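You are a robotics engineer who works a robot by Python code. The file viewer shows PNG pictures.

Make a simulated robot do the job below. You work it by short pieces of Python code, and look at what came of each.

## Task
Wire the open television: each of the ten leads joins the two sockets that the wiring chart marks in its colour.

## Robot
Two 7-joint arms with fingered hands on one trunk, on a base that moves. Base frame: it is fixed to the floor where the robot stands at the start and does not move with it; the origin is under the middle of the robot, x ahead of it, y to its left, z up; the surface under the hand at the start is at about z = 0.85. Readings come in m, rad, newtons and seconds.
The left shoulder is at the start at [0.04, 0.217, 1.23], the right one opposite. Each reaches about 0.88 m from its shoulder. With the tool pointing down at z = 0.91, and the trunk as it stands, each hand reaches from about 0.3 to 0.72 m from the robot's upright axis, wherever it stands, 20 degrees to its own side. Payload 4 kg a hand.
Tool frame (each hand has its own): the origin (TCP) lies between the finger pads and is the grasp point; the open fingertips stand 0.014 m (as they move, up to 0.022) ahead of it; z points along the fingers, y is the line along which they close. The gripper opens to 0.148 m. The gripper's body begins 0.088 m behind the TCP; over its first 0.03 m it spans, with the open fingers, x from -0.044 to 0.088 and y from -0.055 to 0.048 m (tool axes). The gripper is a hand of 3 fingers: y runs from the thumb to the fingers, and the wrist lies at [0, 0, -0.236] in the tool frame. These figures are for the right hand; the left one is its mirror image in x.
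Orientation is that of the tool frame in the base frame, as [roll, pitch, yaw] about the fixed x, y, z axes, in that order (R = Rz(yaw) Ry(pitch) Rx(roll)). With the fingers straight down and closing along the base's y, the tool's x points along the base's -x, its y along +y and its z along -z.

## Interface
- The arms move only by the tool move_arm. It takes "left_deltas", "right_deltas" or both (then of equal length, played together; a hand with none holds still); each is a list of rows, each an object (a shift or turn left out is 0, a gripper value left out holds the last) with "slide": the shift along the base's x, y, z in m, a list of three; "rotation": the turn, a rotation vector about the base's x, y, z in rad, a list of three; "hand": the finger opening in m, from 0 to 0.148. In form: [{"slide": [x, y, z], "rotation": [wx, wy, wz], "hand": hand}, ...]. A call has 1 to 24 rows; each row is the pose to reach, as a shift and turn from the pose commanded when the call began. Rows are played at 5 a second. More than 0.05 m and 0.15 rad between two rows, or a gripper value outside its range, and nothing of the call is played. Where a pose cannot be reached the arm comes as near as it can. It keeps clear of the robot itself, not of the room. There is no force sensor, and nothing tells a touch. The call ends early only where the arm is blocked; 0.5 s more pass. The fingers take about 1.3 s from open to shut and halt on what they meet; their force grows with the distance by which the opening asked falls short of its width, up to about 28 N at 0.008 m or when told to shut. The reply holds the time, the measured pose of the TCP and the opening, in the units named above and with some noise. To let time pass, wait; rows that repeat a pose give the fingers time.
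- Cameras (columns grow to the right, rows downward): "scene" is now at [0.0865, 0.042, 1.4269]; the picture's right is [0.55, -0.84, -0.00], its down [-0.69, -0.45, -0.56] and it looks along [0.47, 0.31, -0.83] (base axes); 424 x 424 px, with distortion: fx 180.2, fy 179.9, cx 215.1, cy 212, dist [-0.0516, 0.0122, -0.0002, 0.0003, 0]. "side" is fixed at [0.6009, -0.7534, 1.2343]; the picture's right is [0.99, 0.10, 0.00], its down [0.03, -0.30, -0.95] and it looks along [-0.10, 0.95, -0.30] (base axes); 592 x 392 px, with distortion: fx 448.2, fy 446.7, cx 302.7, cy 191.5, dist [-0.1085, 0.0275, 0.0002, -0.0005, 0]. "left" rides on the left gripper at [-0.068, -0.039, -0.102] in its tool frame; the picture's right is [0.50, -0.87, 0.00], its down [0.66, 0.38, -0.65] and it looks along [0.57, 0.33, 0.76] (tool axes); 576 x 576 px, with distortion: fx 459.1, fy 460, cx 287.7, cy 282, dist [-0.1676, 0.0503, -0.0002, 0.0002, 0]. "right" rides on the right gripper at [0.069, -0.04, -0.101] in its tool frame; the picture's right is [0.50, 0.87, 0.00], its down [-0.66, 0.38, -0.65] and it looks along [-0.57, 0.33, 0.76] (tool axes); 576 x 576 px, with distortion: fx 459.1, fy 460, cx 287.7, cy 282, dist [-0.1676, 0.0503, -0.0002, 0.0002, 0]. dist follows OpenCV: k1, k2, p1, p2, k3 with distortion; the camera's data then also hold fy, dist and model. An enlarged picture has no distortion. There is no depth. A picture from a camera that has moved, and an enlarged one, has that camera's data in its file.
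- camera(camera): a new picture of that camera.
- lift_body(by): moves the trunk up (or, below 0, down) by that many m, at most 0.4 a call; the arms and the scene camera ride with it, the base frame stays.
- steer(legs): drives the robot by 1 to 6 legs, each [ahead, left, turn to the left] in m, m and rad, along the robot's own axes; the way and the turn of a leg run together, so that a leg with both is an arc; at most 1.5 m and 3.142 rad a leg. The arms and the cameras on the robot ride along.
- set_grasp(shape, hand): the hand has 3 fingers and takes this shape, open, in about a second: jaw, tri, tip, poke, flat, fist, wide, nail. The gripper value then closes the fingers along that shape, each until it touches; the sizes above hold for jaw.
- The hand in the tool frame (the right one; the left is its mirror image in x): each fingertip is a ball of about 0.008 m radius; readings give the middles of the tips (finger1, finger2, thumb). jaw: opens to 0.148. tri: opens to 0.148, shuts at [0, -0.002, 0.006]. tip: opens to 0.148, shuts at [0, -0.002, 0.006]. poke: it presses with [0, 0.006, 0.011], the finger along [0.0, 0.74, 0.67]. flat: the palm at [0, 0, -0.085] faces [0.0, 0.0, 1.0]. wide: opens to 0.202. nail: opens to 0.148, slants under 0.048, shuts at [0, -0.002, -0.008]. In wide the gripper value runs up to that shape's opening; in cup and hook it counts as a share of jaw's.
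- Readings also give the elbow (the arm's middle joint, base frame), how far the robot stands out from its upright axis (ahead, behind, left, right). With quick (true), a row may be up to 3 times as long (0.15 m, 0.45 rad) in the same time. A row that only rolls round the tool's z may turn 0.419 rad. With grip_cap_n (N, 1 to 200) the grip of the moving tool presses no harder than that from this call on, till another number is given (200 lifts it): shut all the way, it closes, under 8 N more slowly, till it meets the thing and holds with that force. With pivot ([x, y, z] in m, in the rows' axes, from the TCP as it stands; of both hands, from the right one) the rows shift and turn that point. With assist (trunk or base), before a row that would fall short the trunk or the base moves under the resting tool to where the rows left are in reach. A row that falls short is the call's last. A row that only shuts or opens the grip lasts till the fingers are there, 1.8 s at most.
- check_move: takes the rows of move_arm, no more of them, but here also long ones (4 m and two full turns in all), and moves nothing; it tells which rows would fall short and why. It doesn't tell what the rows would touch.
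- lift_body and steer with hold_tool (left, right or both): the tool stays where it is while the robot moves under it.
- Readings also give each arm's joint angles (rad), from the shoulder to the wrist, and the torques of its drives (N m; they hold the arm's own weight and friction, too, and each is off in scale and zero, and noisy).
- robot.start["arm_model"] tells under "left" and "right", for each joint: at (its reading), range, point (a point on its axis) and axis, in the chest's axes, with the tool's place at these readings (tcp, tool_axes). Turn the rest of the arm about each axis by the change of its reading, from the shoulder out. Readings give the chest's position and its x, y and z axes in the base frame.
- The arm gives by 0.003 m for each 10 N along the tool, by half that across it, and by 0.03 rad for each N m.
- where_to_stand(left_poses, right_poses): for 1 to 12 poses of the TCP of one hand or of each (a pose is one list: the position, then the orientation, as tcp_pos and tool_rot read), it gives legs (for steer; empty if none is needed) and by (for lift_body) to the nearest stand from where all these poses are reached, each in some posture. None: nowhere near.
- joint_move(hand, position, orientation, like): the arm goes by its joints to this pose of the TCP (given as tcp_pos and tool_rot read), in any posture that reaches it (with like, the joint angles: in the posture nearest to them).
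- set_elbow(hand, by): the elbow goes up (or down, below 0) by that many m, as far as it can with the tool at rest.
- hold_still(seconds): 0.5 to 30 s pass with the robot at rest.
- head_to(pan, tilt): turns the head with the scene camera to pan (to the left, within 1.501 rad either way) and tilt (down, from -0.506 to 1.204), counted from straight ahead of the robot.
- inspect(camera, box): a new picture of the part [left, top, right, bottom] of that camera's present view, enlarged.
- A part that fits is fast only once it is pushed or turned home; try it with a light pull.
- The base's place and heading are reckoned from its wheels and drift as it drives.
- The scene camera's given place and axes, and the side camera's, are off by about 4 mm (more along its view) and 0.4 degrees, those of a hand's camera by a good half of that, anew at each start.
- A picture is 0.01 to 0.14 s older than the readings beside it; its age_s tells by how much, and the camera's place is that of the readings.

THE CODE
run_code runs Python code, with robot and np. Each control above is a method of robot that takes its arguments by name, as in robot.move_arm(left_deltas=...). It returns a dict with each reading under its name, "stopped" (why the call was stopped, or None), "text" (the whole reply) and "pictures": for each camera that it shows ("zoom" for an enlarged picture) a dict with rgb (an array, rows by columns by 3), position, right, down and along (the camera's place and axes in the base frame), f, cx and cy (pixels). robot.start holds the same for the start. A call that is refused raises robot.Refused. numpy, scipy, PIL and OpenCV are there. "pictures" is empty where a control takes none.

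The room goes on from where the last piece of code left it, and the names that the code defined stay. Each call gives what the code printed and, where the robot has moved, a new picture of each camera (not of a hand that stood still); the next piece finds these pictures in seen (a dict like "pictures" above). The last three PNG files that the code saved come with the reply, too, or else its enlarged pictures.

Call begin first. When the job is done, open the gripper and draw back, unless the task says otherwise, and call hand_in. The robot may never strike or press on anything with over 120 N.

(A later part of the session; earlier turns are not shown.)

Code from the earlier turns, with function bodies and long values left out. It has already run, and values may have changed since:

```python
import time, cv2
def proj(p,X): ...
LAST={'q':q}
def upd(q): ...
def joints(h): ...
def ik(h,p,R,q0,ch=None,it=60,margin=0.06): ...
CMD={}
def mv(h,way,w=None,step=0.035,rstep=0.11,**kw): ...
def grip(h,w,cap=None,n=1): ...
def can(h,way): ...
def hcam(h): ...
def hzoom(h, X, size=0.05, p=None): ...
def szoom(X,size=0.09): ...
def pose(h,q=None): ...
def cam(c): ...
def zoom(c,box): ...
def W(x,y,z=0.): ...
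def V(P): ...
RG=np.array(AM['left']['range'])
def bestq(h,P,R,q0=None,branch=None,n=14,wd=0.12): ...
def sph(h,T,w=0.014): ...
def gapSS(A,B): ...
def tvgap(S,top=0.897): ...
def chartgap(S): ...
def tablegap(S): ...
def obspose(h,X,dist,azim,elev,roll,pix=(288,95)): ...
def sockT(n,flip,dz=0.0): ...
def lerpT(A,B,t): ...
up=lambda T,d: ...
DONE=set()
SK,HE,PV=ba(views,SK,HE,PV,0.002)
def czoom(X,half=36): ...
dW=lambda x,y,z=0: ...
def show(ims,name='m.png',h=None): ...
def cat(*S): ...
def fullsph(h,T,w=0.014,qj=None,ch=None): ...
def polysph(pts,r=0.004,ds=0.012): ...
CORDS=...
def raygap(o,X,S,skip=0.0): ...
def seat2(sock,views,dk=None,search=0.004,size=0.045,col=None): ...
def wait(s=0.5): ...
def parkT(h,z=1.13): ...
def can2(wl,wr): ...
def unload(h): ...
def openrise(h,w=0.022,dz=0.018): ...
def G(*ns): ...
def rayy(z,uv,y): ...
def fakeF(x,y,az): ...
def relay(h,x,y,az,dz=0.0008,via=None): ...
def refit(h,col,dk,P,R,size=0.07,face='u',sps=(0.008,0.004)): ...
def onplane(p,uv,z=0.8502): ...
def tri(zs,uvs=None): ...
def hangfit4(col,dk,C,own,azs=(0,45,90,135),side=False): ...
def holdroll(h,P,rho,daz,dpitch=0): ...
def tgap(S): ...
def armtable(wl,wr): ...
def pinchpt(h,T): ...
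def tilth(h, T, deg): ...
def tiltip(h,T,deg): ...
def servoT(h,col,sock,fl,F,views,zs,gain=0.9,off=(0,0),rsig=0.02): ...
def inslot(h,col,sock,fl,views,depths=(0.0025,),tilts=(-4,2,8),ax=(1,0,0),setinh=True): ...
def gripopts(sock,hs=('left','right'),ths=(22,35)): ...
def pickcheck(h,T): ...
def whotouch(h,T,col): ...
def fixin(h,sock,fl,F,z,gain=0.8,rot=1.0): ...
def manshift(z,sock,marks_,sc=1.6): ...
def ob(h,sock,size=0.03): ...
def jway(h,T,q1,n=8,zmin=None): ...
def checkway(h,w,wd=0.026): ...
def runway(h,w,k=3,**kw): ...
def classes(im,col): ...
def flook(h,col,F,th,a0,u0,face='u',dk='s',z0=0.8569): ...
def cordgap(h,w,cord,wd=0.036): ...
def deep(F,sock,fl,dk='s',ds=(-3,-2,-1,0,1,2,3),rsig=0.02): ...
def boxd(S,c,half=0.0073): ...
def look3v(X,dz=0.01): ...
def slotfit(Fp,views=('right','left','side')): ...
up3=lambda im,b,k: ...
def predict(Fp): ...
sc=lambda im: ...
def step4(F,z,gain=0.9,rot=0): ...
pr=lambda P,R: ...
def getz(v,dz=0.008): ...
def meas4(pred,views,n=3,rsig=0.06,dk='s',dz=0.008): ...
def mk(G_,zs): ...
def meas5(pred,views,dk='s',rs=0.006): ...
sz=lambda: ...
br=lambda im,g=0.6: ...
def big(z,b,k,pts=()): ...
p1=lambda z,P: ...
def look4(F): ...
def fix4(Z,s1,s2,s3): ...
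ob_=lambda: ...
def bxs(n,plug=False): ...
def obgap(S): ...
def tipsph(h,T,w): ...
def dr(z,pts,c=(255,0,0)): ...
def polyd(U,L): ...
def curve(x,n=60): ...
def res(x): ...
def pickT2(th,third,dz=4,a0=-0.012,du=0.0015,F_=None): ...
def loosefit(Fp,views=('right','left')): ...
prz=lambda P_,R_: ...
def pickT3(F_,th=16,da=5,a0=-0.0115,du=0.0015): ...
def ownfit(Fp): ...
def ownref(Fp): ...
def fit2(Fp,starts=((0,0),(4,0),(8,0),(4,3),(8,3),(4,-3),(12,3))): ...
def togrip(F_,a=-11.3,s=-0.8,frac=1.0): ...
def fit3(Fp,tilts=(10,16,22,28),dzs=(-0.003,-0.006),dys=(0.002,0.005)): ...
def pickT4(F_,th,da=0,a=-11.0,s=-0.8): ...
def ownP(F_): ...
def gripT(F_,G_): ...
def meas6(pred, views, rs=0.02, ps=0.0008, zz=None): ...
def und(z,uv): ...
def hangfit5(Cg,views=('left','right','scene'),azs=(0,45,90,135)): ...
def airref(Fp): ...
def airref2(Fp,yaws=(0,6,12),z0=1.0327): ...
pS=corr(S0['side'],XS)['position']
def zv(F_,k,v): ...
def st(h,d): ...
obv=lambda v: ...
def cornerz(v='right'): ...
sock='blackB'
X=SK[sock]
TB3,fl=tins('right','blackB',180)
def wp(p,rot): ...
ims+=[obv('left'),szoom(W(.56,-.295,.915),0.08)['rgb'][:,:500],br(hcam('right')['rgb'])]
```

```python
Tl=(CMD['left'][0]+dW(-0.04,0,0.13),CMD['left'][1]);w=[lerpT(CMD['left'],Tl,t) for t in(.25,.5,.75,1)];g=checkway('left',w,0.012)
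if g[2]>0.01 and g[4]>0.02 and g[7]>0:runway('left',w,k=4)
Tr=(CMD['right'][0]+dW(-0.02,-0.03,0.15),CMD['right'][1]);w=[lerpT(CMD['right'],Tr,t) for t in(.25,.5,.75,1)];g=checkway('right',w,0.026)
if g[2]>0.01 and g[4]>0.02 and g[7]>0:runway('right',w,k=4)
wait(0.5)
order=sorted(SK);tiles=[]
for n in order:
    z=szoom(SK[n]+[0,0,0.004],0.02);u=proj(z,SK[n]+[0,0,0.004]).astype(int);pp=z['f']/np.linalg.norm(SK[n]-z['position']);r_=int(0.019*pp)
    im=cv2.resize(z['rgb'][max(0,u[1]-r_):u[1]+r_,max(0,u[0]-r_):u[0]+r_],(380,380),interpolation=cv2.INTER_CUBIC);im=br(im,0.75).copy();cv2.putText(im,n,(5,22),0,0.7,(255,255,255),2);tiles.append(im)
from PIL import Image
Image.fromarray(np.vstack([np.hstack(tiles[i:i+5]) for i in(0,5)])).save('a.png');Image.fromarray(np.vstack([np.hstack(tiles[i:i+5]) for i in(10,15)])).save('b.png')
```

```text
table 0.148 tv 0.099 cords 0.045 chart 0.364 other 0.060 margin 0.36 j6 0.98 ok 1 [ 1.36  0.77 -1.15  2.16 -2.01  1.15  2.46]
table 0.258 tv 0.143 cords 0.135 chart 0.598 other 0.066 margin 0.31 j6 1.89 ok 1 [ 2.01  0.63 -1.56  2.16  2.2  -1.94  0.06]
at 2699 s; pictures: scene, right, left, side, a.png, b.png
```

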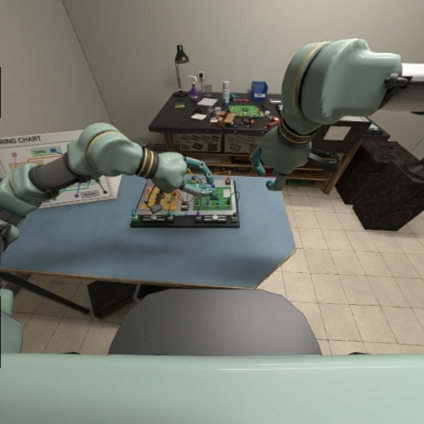

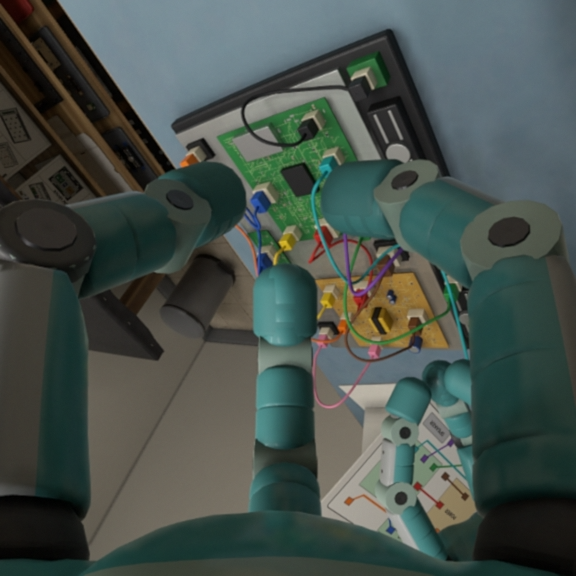

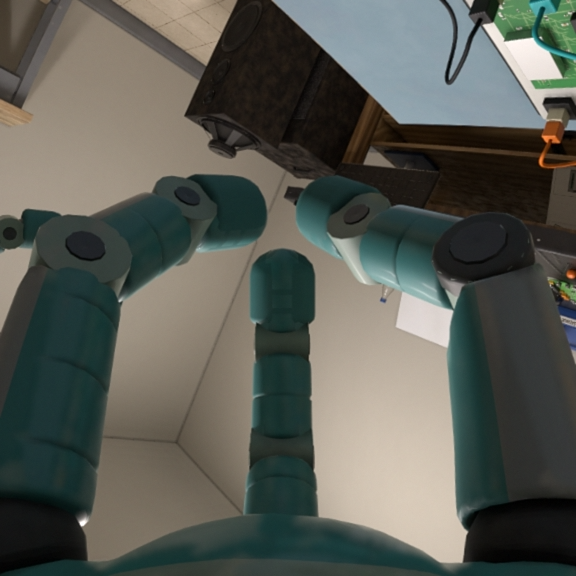

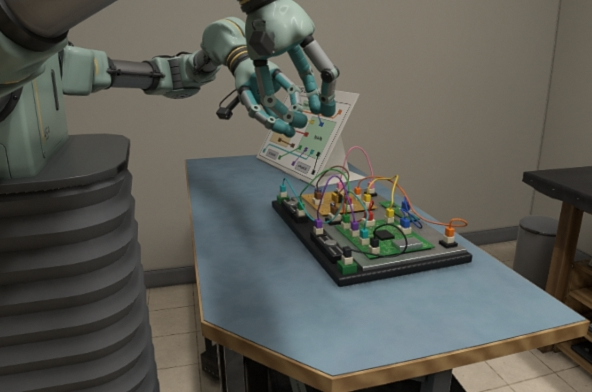

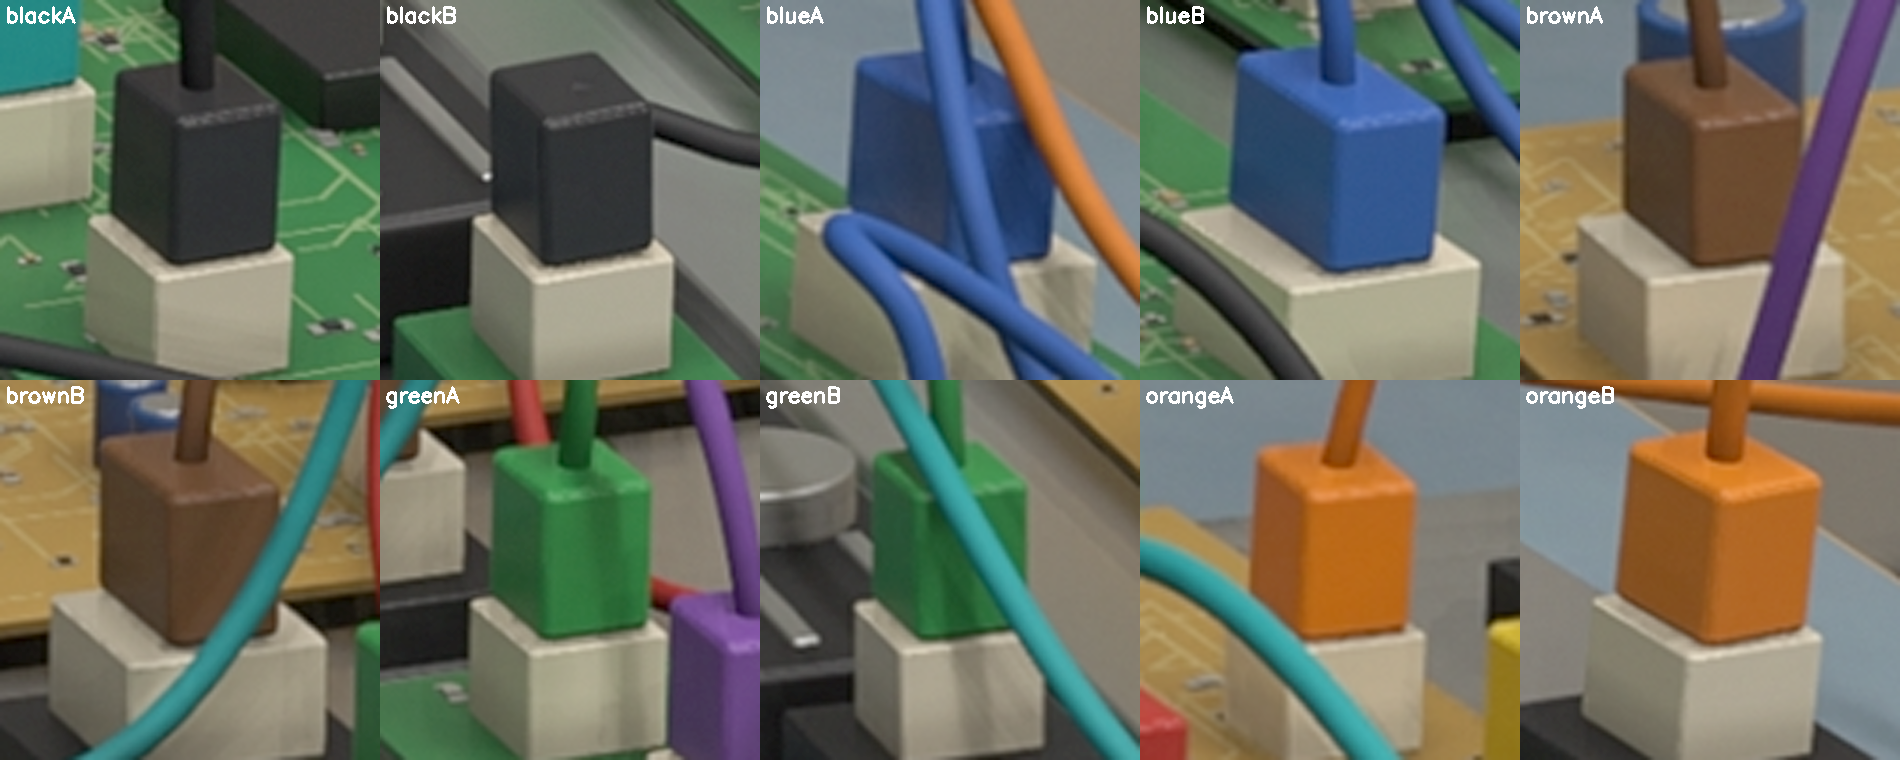

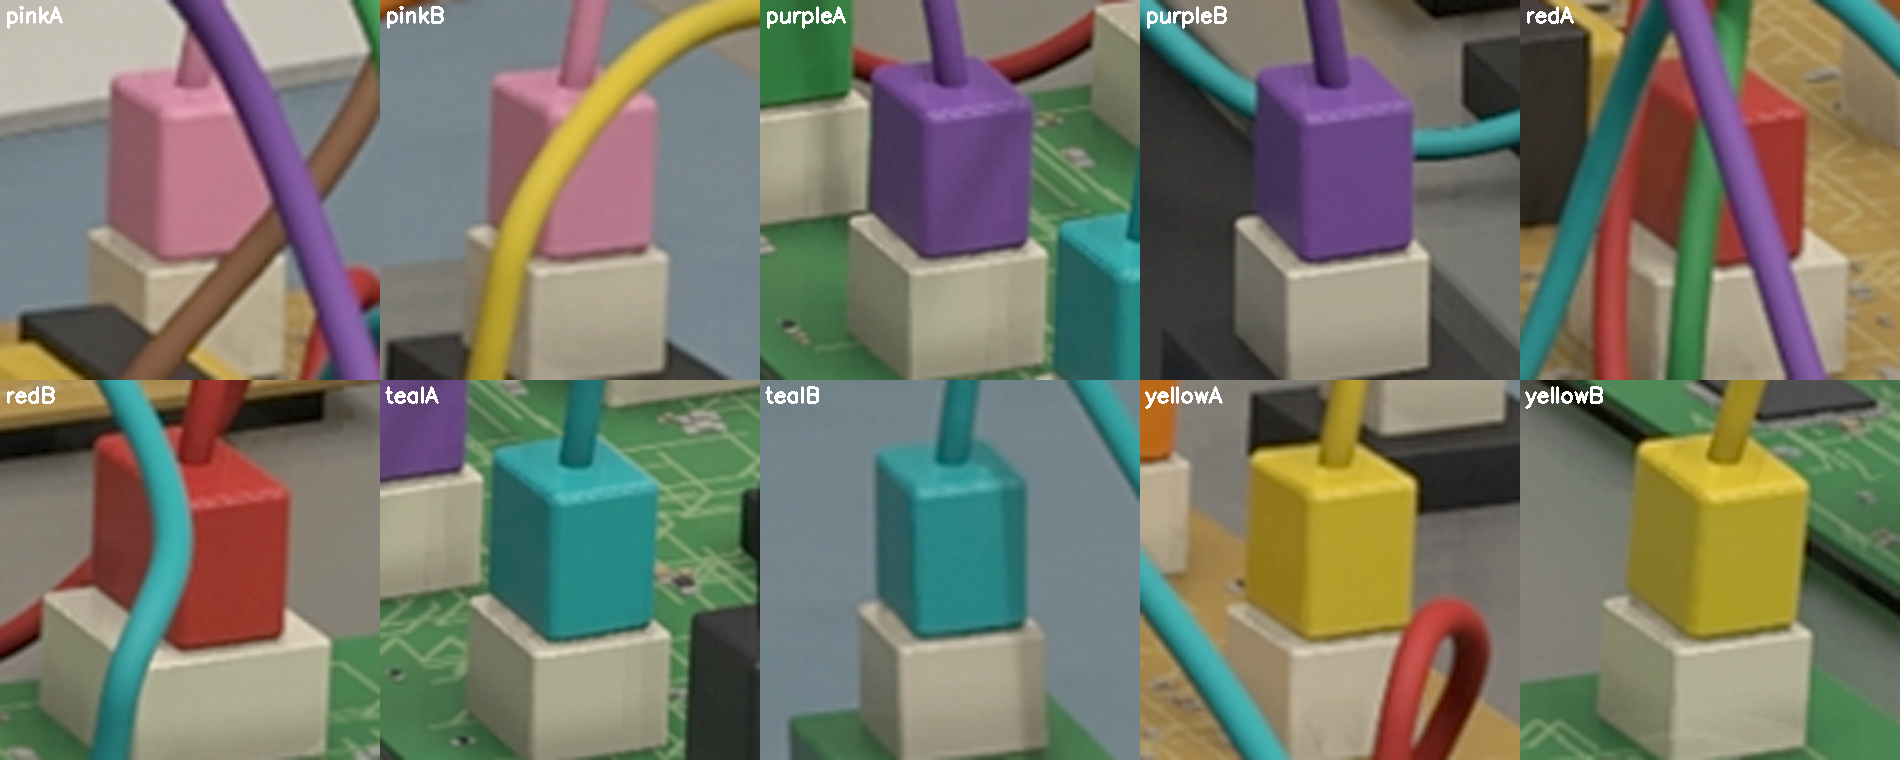

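```python
for n in order:
    try:Fq=seat2(n,('side',))
    except Exception as e:print(n,e)
zc=czoom(W(.64,-.10,.9),62);p=cam('scene')
zch=zoom('scene',[0,110,125,235]);zsd=zoom('side',[245,80,375,190])
show([br(zch['rgb'],0.8),br(zsd['rgb'],0.8),br(zc['rgb'],0.8)],h=600)
```

```text
seat blackA [ 2.8  4.4 -2. ] tilt [ 3.9 -1.   2. ] inl 50/95 [[-0.3, 0.0]]
seat blackB [ 1.3  3.1 -1.2] tilt [ 3.5 -2.5 -0. ] inl 37/90 [[0.0, 0.0]]
seat blueA [ 1.1  1.  -0.7] tilt [ 2.3 -2.6 -2.3] inl 48/111 [[-0.8, 0.0]]
seat blueB [1.4 3.4 1.9] tilt [8.  9.7 3.8] inl 21/50 [[3.9, -0.7]]
seat brownA [ 0.9  2.2 -0.6] tilt [1.7 1.1 1.2] inl 44/104 [[-0.8, 0.4]]
seat brownB [ 1.8  3.4 -0.5] tilt [ 0.8 -3.6 -0.3] inl 31/74 [[-0.4, 0.4]]
seat greenA [ 1.2  2.4 -0.5] tilt [ 2.8 -1.7 -0.2] inl 47/107 [[-0.4, 0.4]]
seat greenB [-0.7 -2.   0.2] tilt [-4.5  5.8  4.7] inl 28/83 [[-0.8, 0.4]]
seat orangeA [ 3.4  6.  -1.5] tilt [ 8.  -2.4 -2.4] inl 51/91 [[-0.8, 0.4]]
seat orangeB [ 1.6  1.5 -0.3] tilt [ 2.8 -2.   3.3] inl 50/102 [[-0.4, 0.4]]
seat pinkA [ 0.5  0.4 -0.2] tilt [-7.  -0.3 -9.5] inl 32/87 [[-3.9, 0.0]]
seat pinkB [-1.8 -4.   1.4] tilt [ 1.  -2.7 -1.3] inl 43/95 [[-0.4, 0.4]]
seat purpleA [0.1 0.1 0.2] tilt [ 2.  -1.3  0.3] inl 58/109 [[-0.3, 0.0]]
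seat purpleB [ 0.7  1.9 -0.7] tilt [ 4.3 -0.   1.8] inl 57/92 [[-0.3, 0.0]]
seat redA [-0.3  2.   3.4] tilt [0.8 3.3 4.1] inl 24/97 [[3.9, 3.9]]
seat redB [ 0.8  2.2 -0.7] tilt [ 2.2  0.4 -0.3] inl 42/77 [[-0.4, 0.0]]
seat tealA [-0.9 -1.5  1.5] tilt [ 3.9 -2.9  2.1] inl 49/90 [[0.0, 0.3]]
seat tealB [ 1.3  5.  -1.3] tilt [5.5 1.4 2.3] inl 39/99 [[-0.8, 0.4]]
seat yellowA [-0.   0.4 -0.1] tilt [ 3.6 -2.7  0.7] inl 51/95 [[0.0, 0.0]]
seat yellowB [-0.6 -1.7  1.4] tilt [ 6.  -1.7  0.7] inl 56/92 [[-0.4, 0.4]]
at 2699 s; pictures: m.png
```

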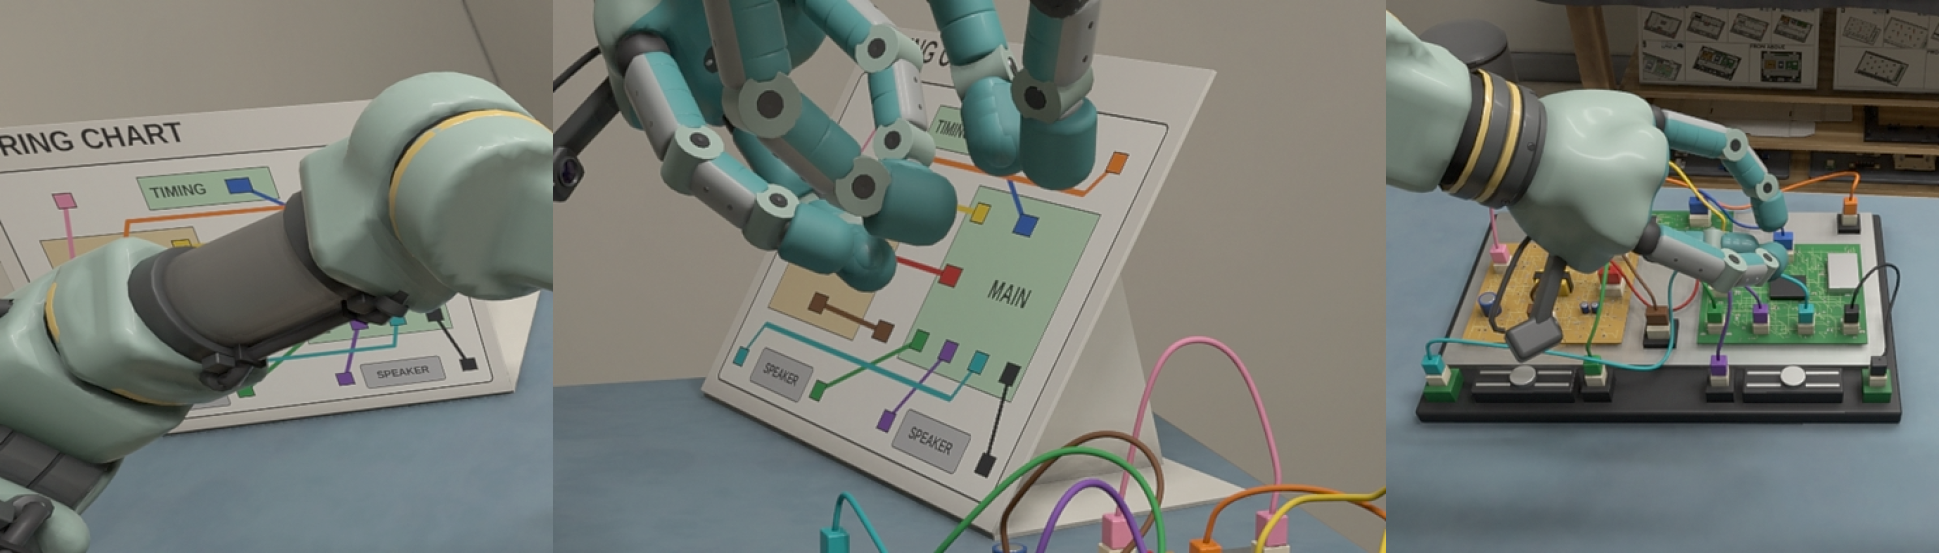

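```python
Xv=W(.60,.03,.90);Cd=cat(*CORDS.values());B=fullsph('right',CMD['right'],0.026,joints('right'));res_=[];q0=joints('left')
for az_ in(120,135,150,165):
  for el in(14,20):
    for ds in(0.27,0.32):
      for rl in(-72,-48,-24,0,24,48):
        T=obspose('left',Xv,ds,az_,el,rl,(288,85));S=sph('left',T,0.012)
        if min(gapSS(S,Cd),tvgap(S),chartgap(S),tablegap(S))<0.035:continue
        q,ok=ik('left',*T,q0,it=50)
        if not ok or np.sign(q[5])!=np.sign(q0[5]):continue
        m=np.minimum(q-RG[:,0],RG[:,1]-q).min();A=fullsph('left',T,0.012,q)
        if m>0.15 and abs(q[5])>0.35:res_.append((np.abs(q-q0).sum(),az_,el,ds,rl,m,tgap((A[0][27:],A[1][27:])),chartgap(A),q,T))
res_.sort(key=lambda r:r[0])
for r_ in res_[:12]:print(np.round(r_[:8],2),r_[8].round(1),V(r_[9][0]).round(2))
```

```text
[  2.01 150.    20.     0.27   0.     0.39   0.12   0.24] [ 1.   1.4 -1.2  2.1 -2.3  0.6  2.3] [0.49 0.09 0.99]
[  2.19 150.    20.     0.32   0.     0.3    0.13   0.27] [ 1.   1.6 -1.2  2.2 -2.1  0.6  2.3] [0.45 0.12 1.01]
[  2.53 150.    14.     0.27   0.     0.38   0.09   0.24] [ 0.8  1.4 -1.2  2.1 -2.4  0.4  2.6] [0.48 0.1  0.98]
[  2.59 150.    20.     0.27 -24.     0.55   0.12   0.23] [ 0.9  1.4 -1.1  2.  -1.7  0.5  2.2] [0.5  0.11 0.99]
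[  3.04 150.    20.     0.32 -24.     0.47   0.13   0.25] [ 0.9  1.5 -1.1  2.  -1.5  0.5  2.1] [0.46 0.13 1.01]
[  3.27 135.    20.     0.27  24.     0.51   0.12   0.22] [ 1.1  1.4 -1.3  2.  -1.8  0.5  1.4] [0.5  0.11 0.99]
[  3.37 135.    20.     0.27  48.     0.38   0.12   0.24] [ 1.   1.4 -1.4  2.1 -2.5  0.4  1.7] [0.48 0.1  0.98]
[  3.56 135.    20.     0.27   0.     0.7    0.12   0.2 ] [ 1.   1.4 -1.2  1.8 -1.4  0.7  1.3] [0.51 0.12 0.99]
[  3.7  150.    20.     0.27 -48.     0.71   0.12   0.21] [ 0.7  1.4 -1.   1.8 -1.2  0.6  2. ] [0.5  0.12 0.98]
[  3.78 135.    20.     0.27 -24.     0.91   0.12   0.19] [ 0.9  1.3 -1.1  1.6 -1.2  0.9  1.3] [0.52 0.13 0.99]
[  3.88 135.    20.     0.27 -48.     1.13   0.12   0.14] [ 0.9  1.2 -1.   1.4 -1.1  1.1  1.4] [0.53 0.15 0.98]
[  3.89 135.    20.     0.32  24.     0.48   0.13   0.24] [ 1.   1.5 -1.3  2.  -1.5  0.5  1.1] [0.46 0.14 1.01]
at 2699 s; pictures: none, as the robot has not moved
```

```python
T=res_[1][9];q1=res_[1][8];Tu=(T[0]+[0,0,0.11],T[1]);qu,ok=ik('left',*Tu,q1,it=40);w=jway('left',Tu,qu,n=10)+[up(T,0.055),T]
g=checkway('left',w,0.012)
if g[0]>0.05 and g[2]>0.03 and g[3]>0.05 and g[4]>0.03 and g[7]>0:runway('left',w,k=4);wait(0.6)
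def tilesH(hn,names,fn,half=0.019):
    p=hcam(hn);tl=[]
    for n in names:
        c=SK[n]+[0,0,0.004];u=proj(p,c)
        if min(u)<10 or max(u)>566:print(n,'out of view',u.round());continue
        z=hzoom(hn,c,0.05);u=proj(z,c);pp=z['f']/np.linalg.norm(c-z['position']);v=proj(z,c+[0,0,0.01])-u;a_=np.degrees(np.arctan2(v[0],-v[1]))
        M=cv2.getRotationMatrix2D((float(u[0]),float(u[1])),a_,190/(half*pp));M[:,2]+=np.array([190,190])-u
        im=br(cv2.warpAffine(z['rgb'],M,(380,380),flags=cv2.INTER_CUBIC),0.7).copy();cv2.putText(im,n,(5,22),0,0.7,(255,255,255),2);tl.append(im)
    while len(tl)%5:tl.append(np.zeros((380,380,3),'u1'))
    Image.fromarray(np.vstack([np.hstack(tl[i:i+5]) for i in range(0,len(tl),5)])).save(fn)
tilesH('left',['tealB','greenB','brownA','brownB','redA','yellowA','orangeA','pinkA','pinkB','blueA','redB','yellowB','blueB','greenA','purpleB'],'a.png')
```

```text
table 0.133 tv 0.108 cords 0.091 chart 0.268 other 0.133 margin 0.22 j6 0.55 ok 1 [ 1.03  1.55 -1.28  2.21 -2.14  0.55  2.29]
at 2704 s; pictures: scene, left, side, a.png
```

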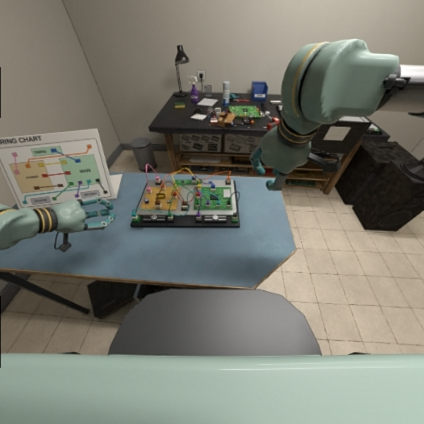

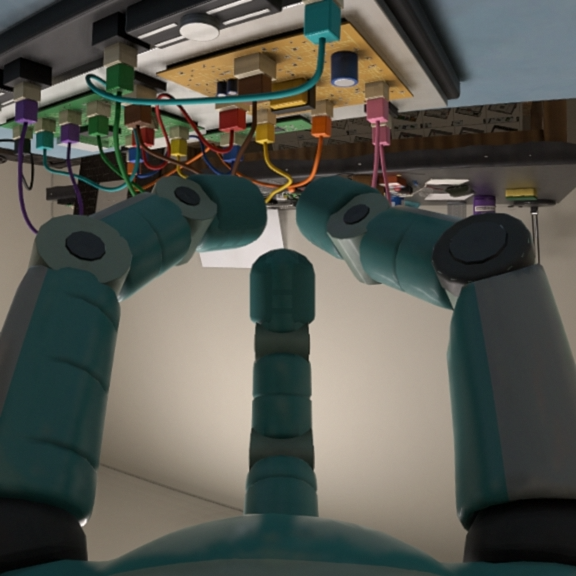

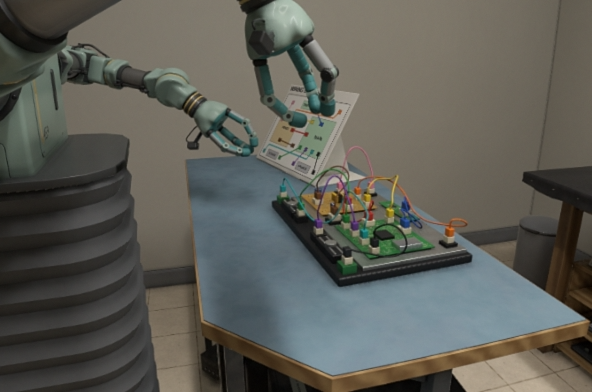

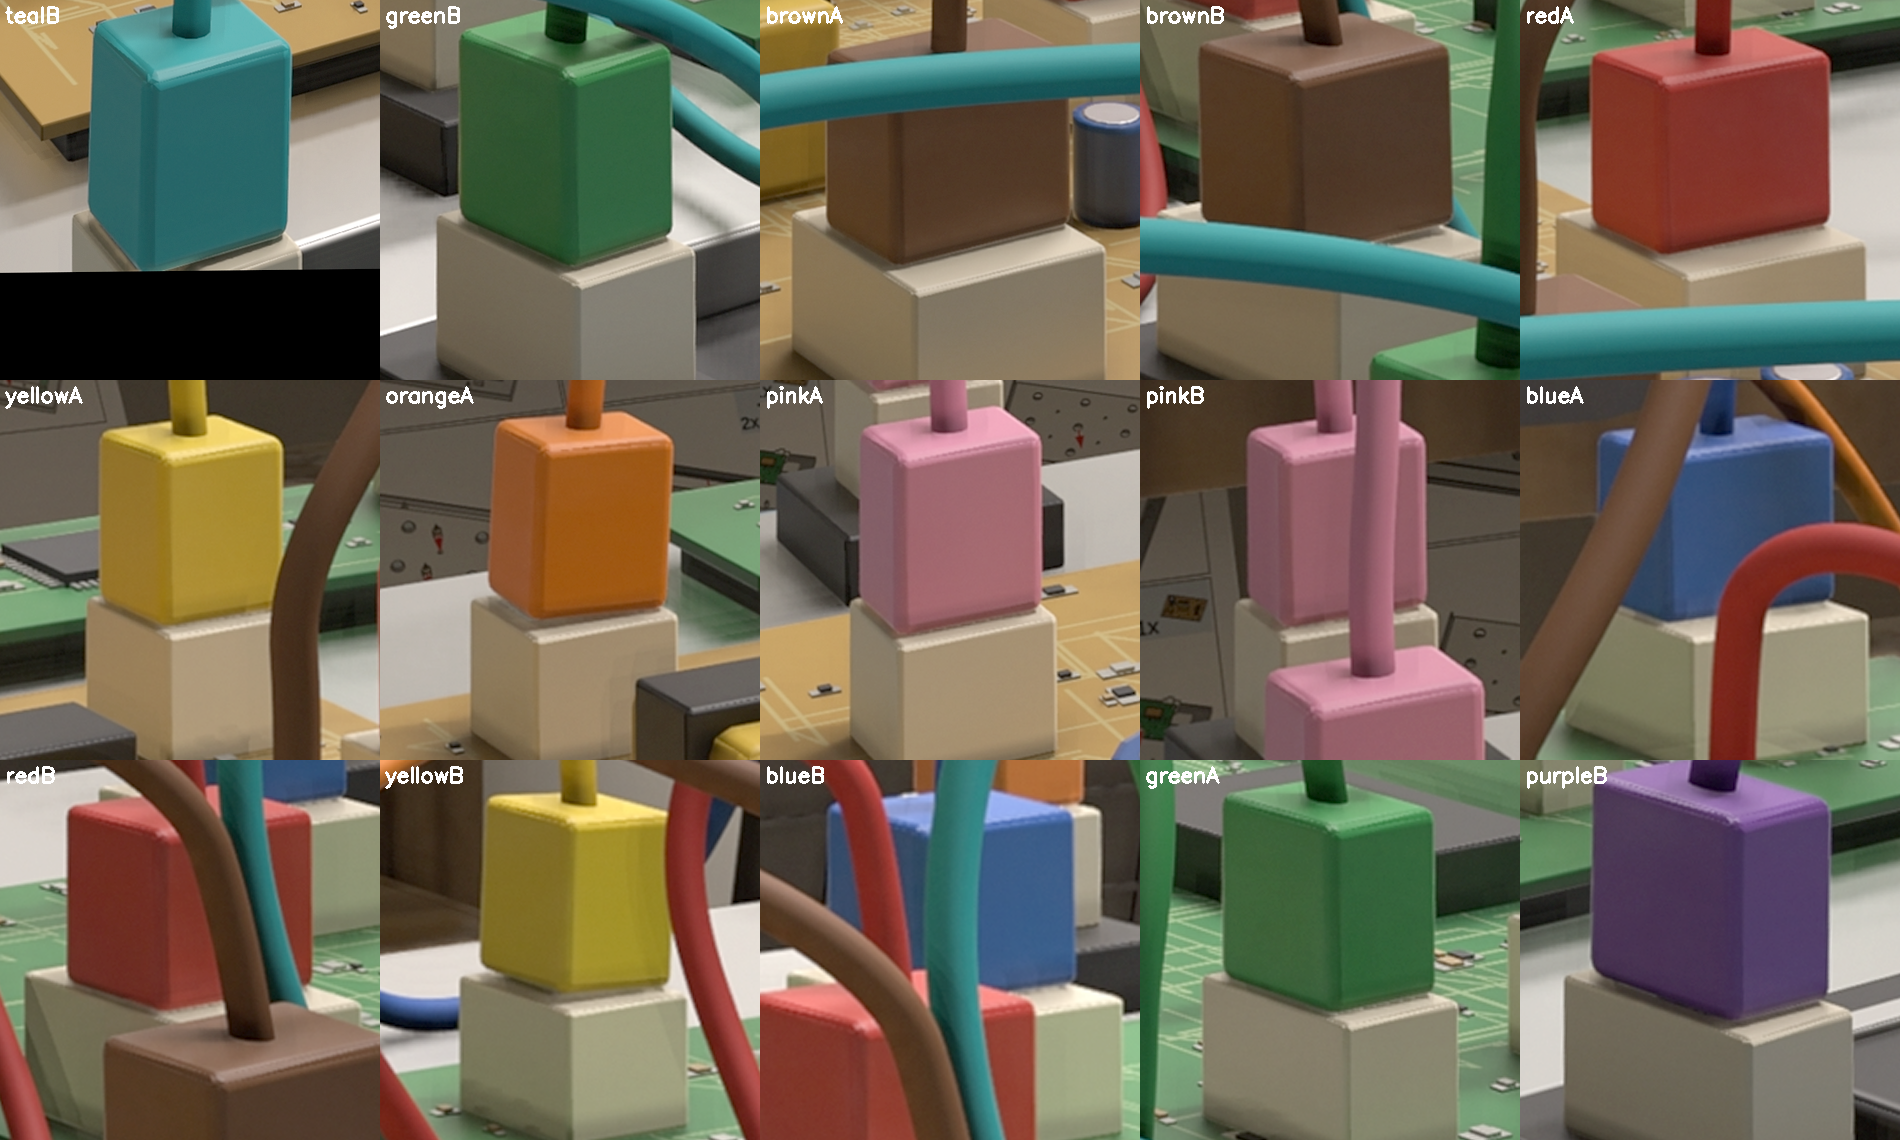

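```python
T=obspose('left',SK['tealB'],0.235,150,20,0,(288,90));w=[lerpT(CMD['left'],T,t) for t in(.5,1)];g=checkway('left',w,0.012);ims=[]
if g[0]>0.04 and g[1]>0.03 and g[2]>0.03 and g[7]>0 and can('left',w)[0]:
    runway('left',w);wait(0.5);tilesH('left',['tealB','greenB','brownB','brownA','orangeA'],'a.png')
    Fq=seat2('tealB',('left','side'))
for hh in('left','right'):
    Tk=parkT(hh,1.15);c,q1=bestq(hh,*Tk);print(hh,V(Tk[0]),V(Tk[1][:,2]),c,q1,joints(hh).round(1))
```

```text
table 0.101 tv 0.084 cords 0.081 chart 0.246 other 0.416 margin 0.33 j6 0.44 ok 1 [ 0.89  1.56 -1.25  2.15 -2.1   0.44  2.24]
seat tealB [ 0.1 -0.1  0.2] tilt [2.8 0.6 1.9] inl 76/141 [[0.2, 0.6], [-0.8, 0.4]]
left [0.4088 0.0209 1.15  ] [ 0.2211 -0.2609 -0.9397] 0.6262631511326688 [ 1.7356  1.067  -1.2316  2.1077 -1.957   1.9492  0.6465] [ 0.9  1.6 -1.2  2.2 -2.1  0.4  2.3]
right [ 0.4111 -0.4591  1.15  ] [ 0.2186  0.2631 -0.9397] 0.14044955958229408 [ 1.895   1.0627 -1.444   2.0992  2.4172 -1.8086 -1.3198] [ 2.   0.6 -1.6  2.2  2.2 -2.   0.1]
at 2706 s; pictures: scene, left, side, a.png
```

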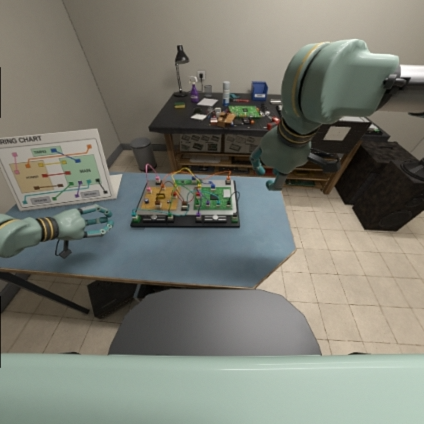

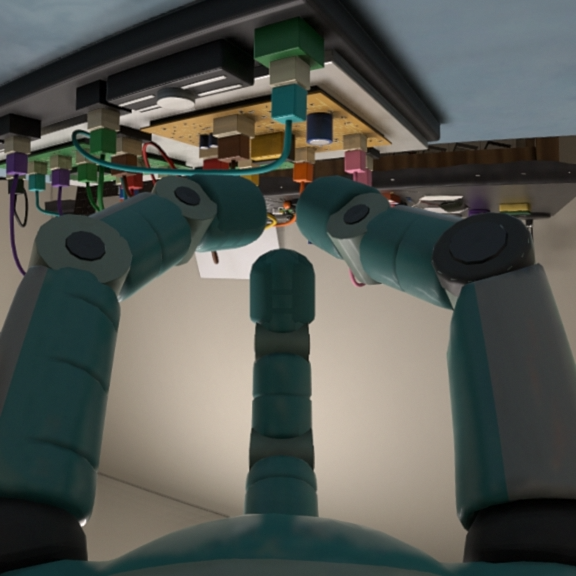

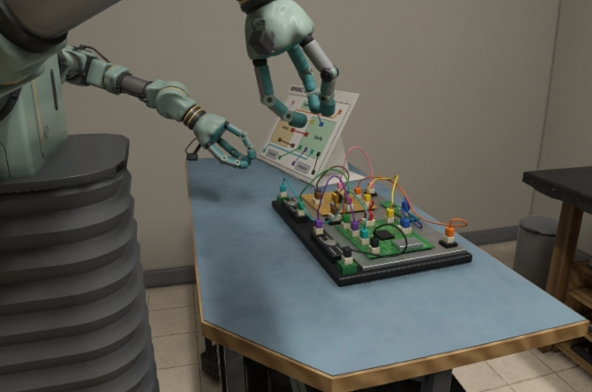

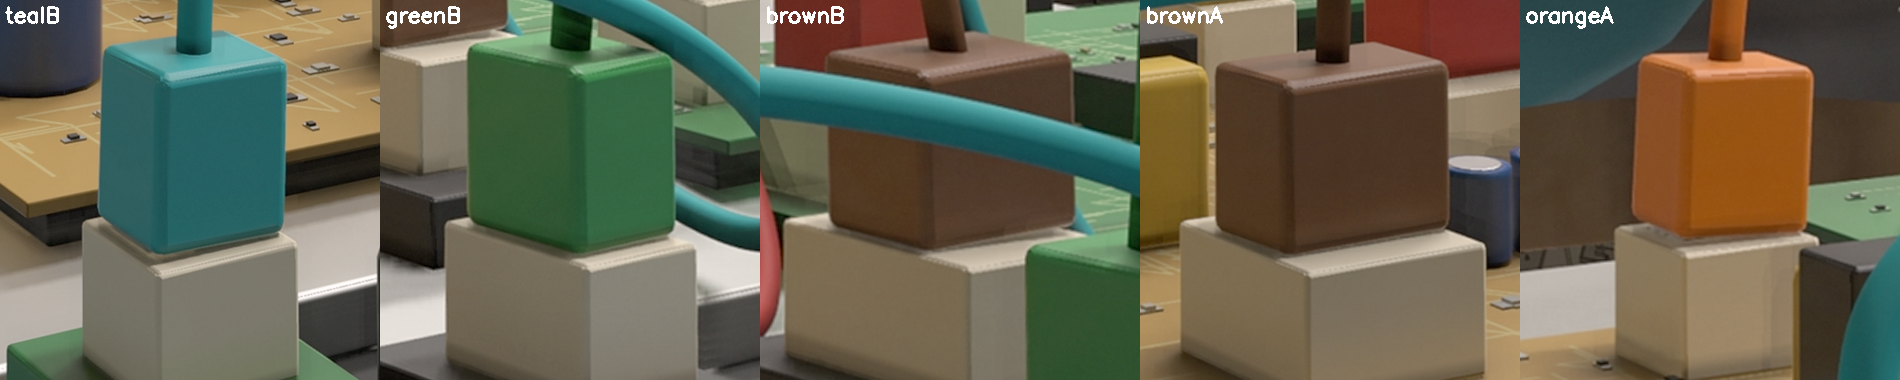

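```python
zch=zoom('scene',[0,112,120,232]);ztv=zoom('scene',[125,135,250,260])
show([cv2.resize(br(zch['rgb'],0.8),None,fx=2.1,fy=2.1,interpolation=cv2.INTER_CUBIC),cv2.resize(br(ztv['rgb'],0.8),None,fx=2.1,fy=2.1,interpolation=cv2.INTER_CUBIC)],h=890)
```

```text
at 2706 s; pictures: m.png
```

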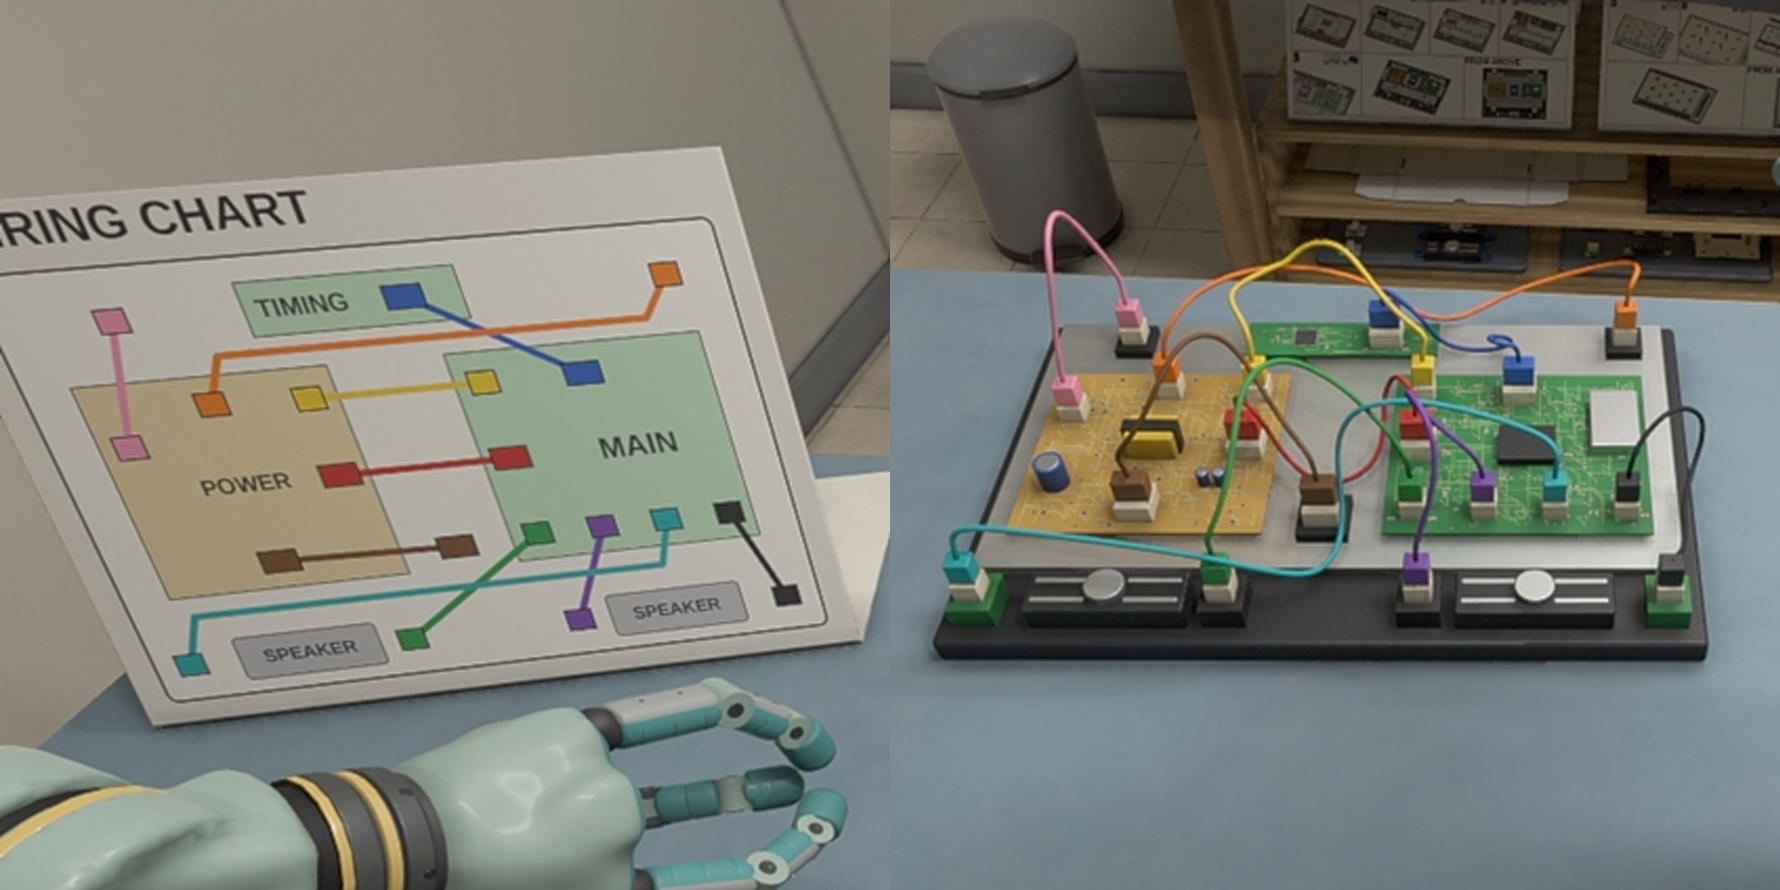

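```python
Tu=(CMD['left'][0]+dW(-0.01,0,0.1),CMD['left'][1]);w=[lerpT(CMD['left'],Tu,t) for t in(.5,1)];g=checkway('left',w,0.012)
if g[0]>0.04 and g[7]>0:runway('left',w)
for hh in('left','right'):
    Tk=parkT(hh,1.17);c,q1=bestq(hh,*Tk);w=jway(hh,Tk,q1,n=10);g=checkway(hh,w,0.03)
    if g[0]>0.05 and g[2]>0.04 and g[3]>0.05 and g[4]>0.04 and g[7]>0:print(runway(hh,w,k=5))
for hh in('left','right'):
    S=sph(hh,CMD[hh],0.148);print(hh,V(CMD[hh][0]),'cords %.3f'%gapSS(S,cat(*CORDS.values())))
upd(robot.move_arm(left_deltas=[{'hand':0.148}],right_deltas=[{'hand':0.148}]));wait(5.0);print(LAST['q']['left_width'],LAST['q']['right_width'])
tiles=[]
for n in order:
    z=szoom(SK[n]+[0,0,0.004],0.02);u=proj(z,SK[n]+[0,0,0.004]).astype(int);pp=z['f']/np.linalg.norm(SK[n]-z['position']);r_=int(0.019*pp)
    im=cv2.resize(z['rgb'][max(0,u[1]-r_):u[1]+r_,max(0,u[0]-r_):u[0]+r_],(260,260),interpolation=cv2.INTER_CUBIC);im=br(im,0.75).copy();cv2.putText(im,n,(5,18),0,0.55,(255,255,255),2);tiles.append(im)
tiles.append(np.zeros((260,260,3),'u1'));Image.fromarray(np.vstack([np.hstack(tiles[i:i+7]) for i in(0,7,14)])).save('a.png')
```

```text
table 0.151 tv 0.128 cords 0.115 chart 0.274 other 0.417 margin 0.28 j6 0.57 ok 1 [ 1.04  1.64 -1.07  2.23 -1.85  0.72  2.04]
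table 0.217 tv 0.182 cords 0.159 chart 0.306 other 0.228 margin 0.28 j6 0.87 ok 1 [ 1.69  1.03 -1.09  2.06 -2.03  2.12  0.57]
True
table 0.333 tv 0.259 cords 0.251 chart 0.665 other 0.240 margin 0.32 j6 1.97 ok 1 [ 1.75  1.01 -1.16  2.06  2.54 -2.05 -1.16]
True
left [0.4088 0.0207 1.1701] cords 0.222
right [ 0.4111 -0.4591  1.1697] cords 0.302
0.147 0.146
at 2723 s; pictures: scene, right, left, side, a.png
```

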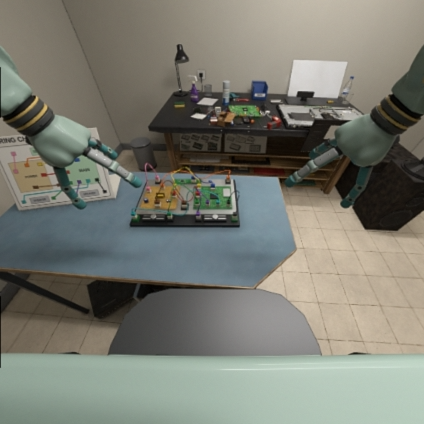

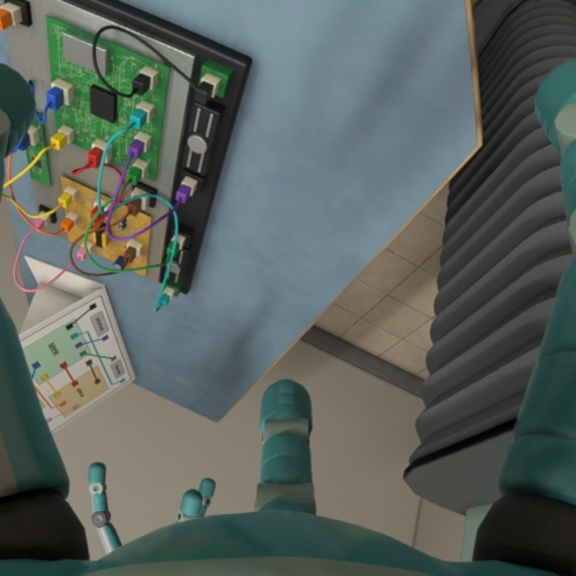

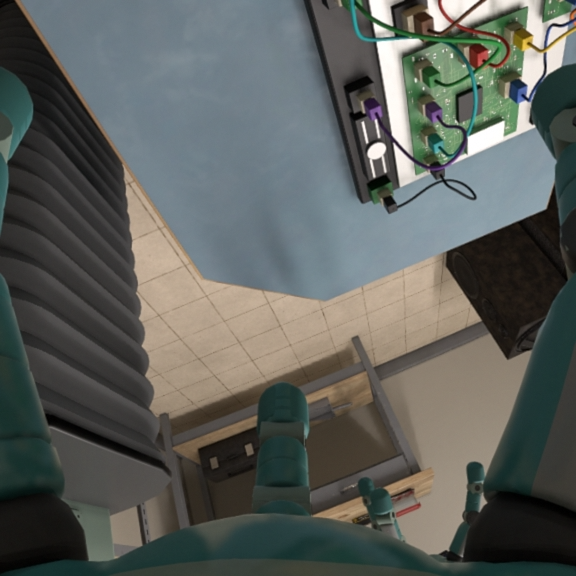

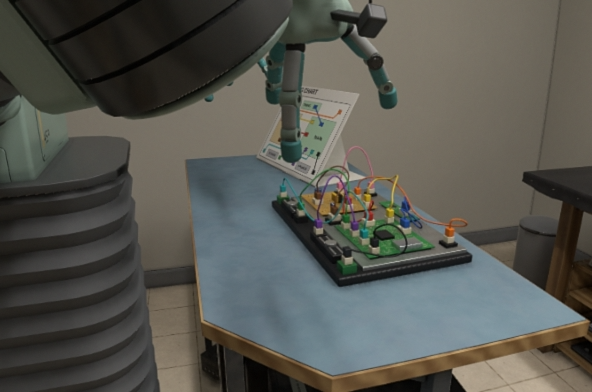

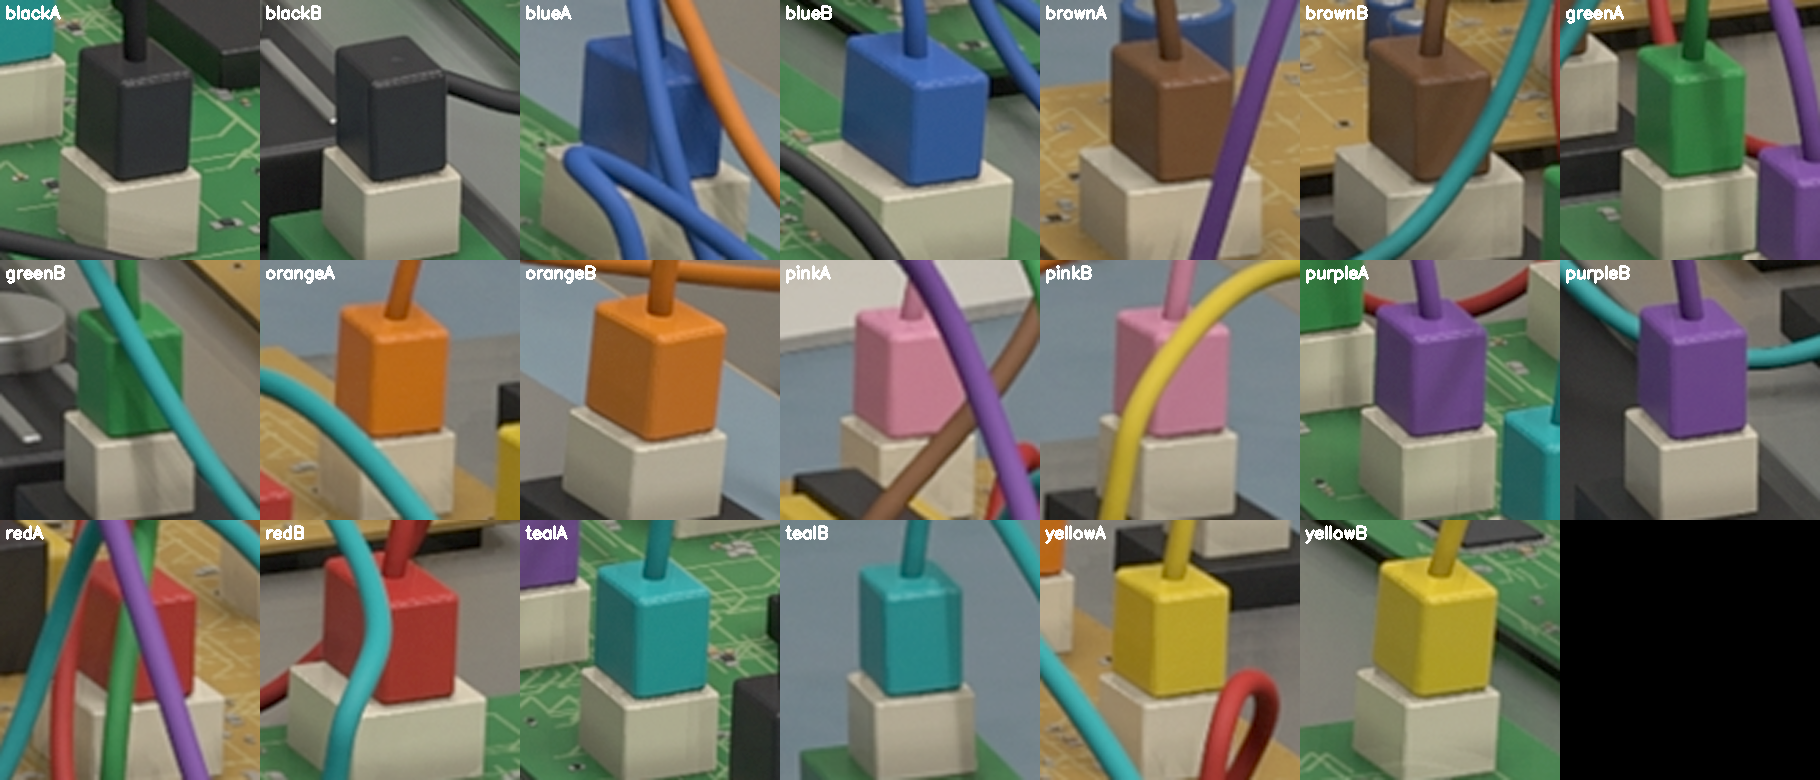

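Request:
hand_in()

```text
Handed in.
```

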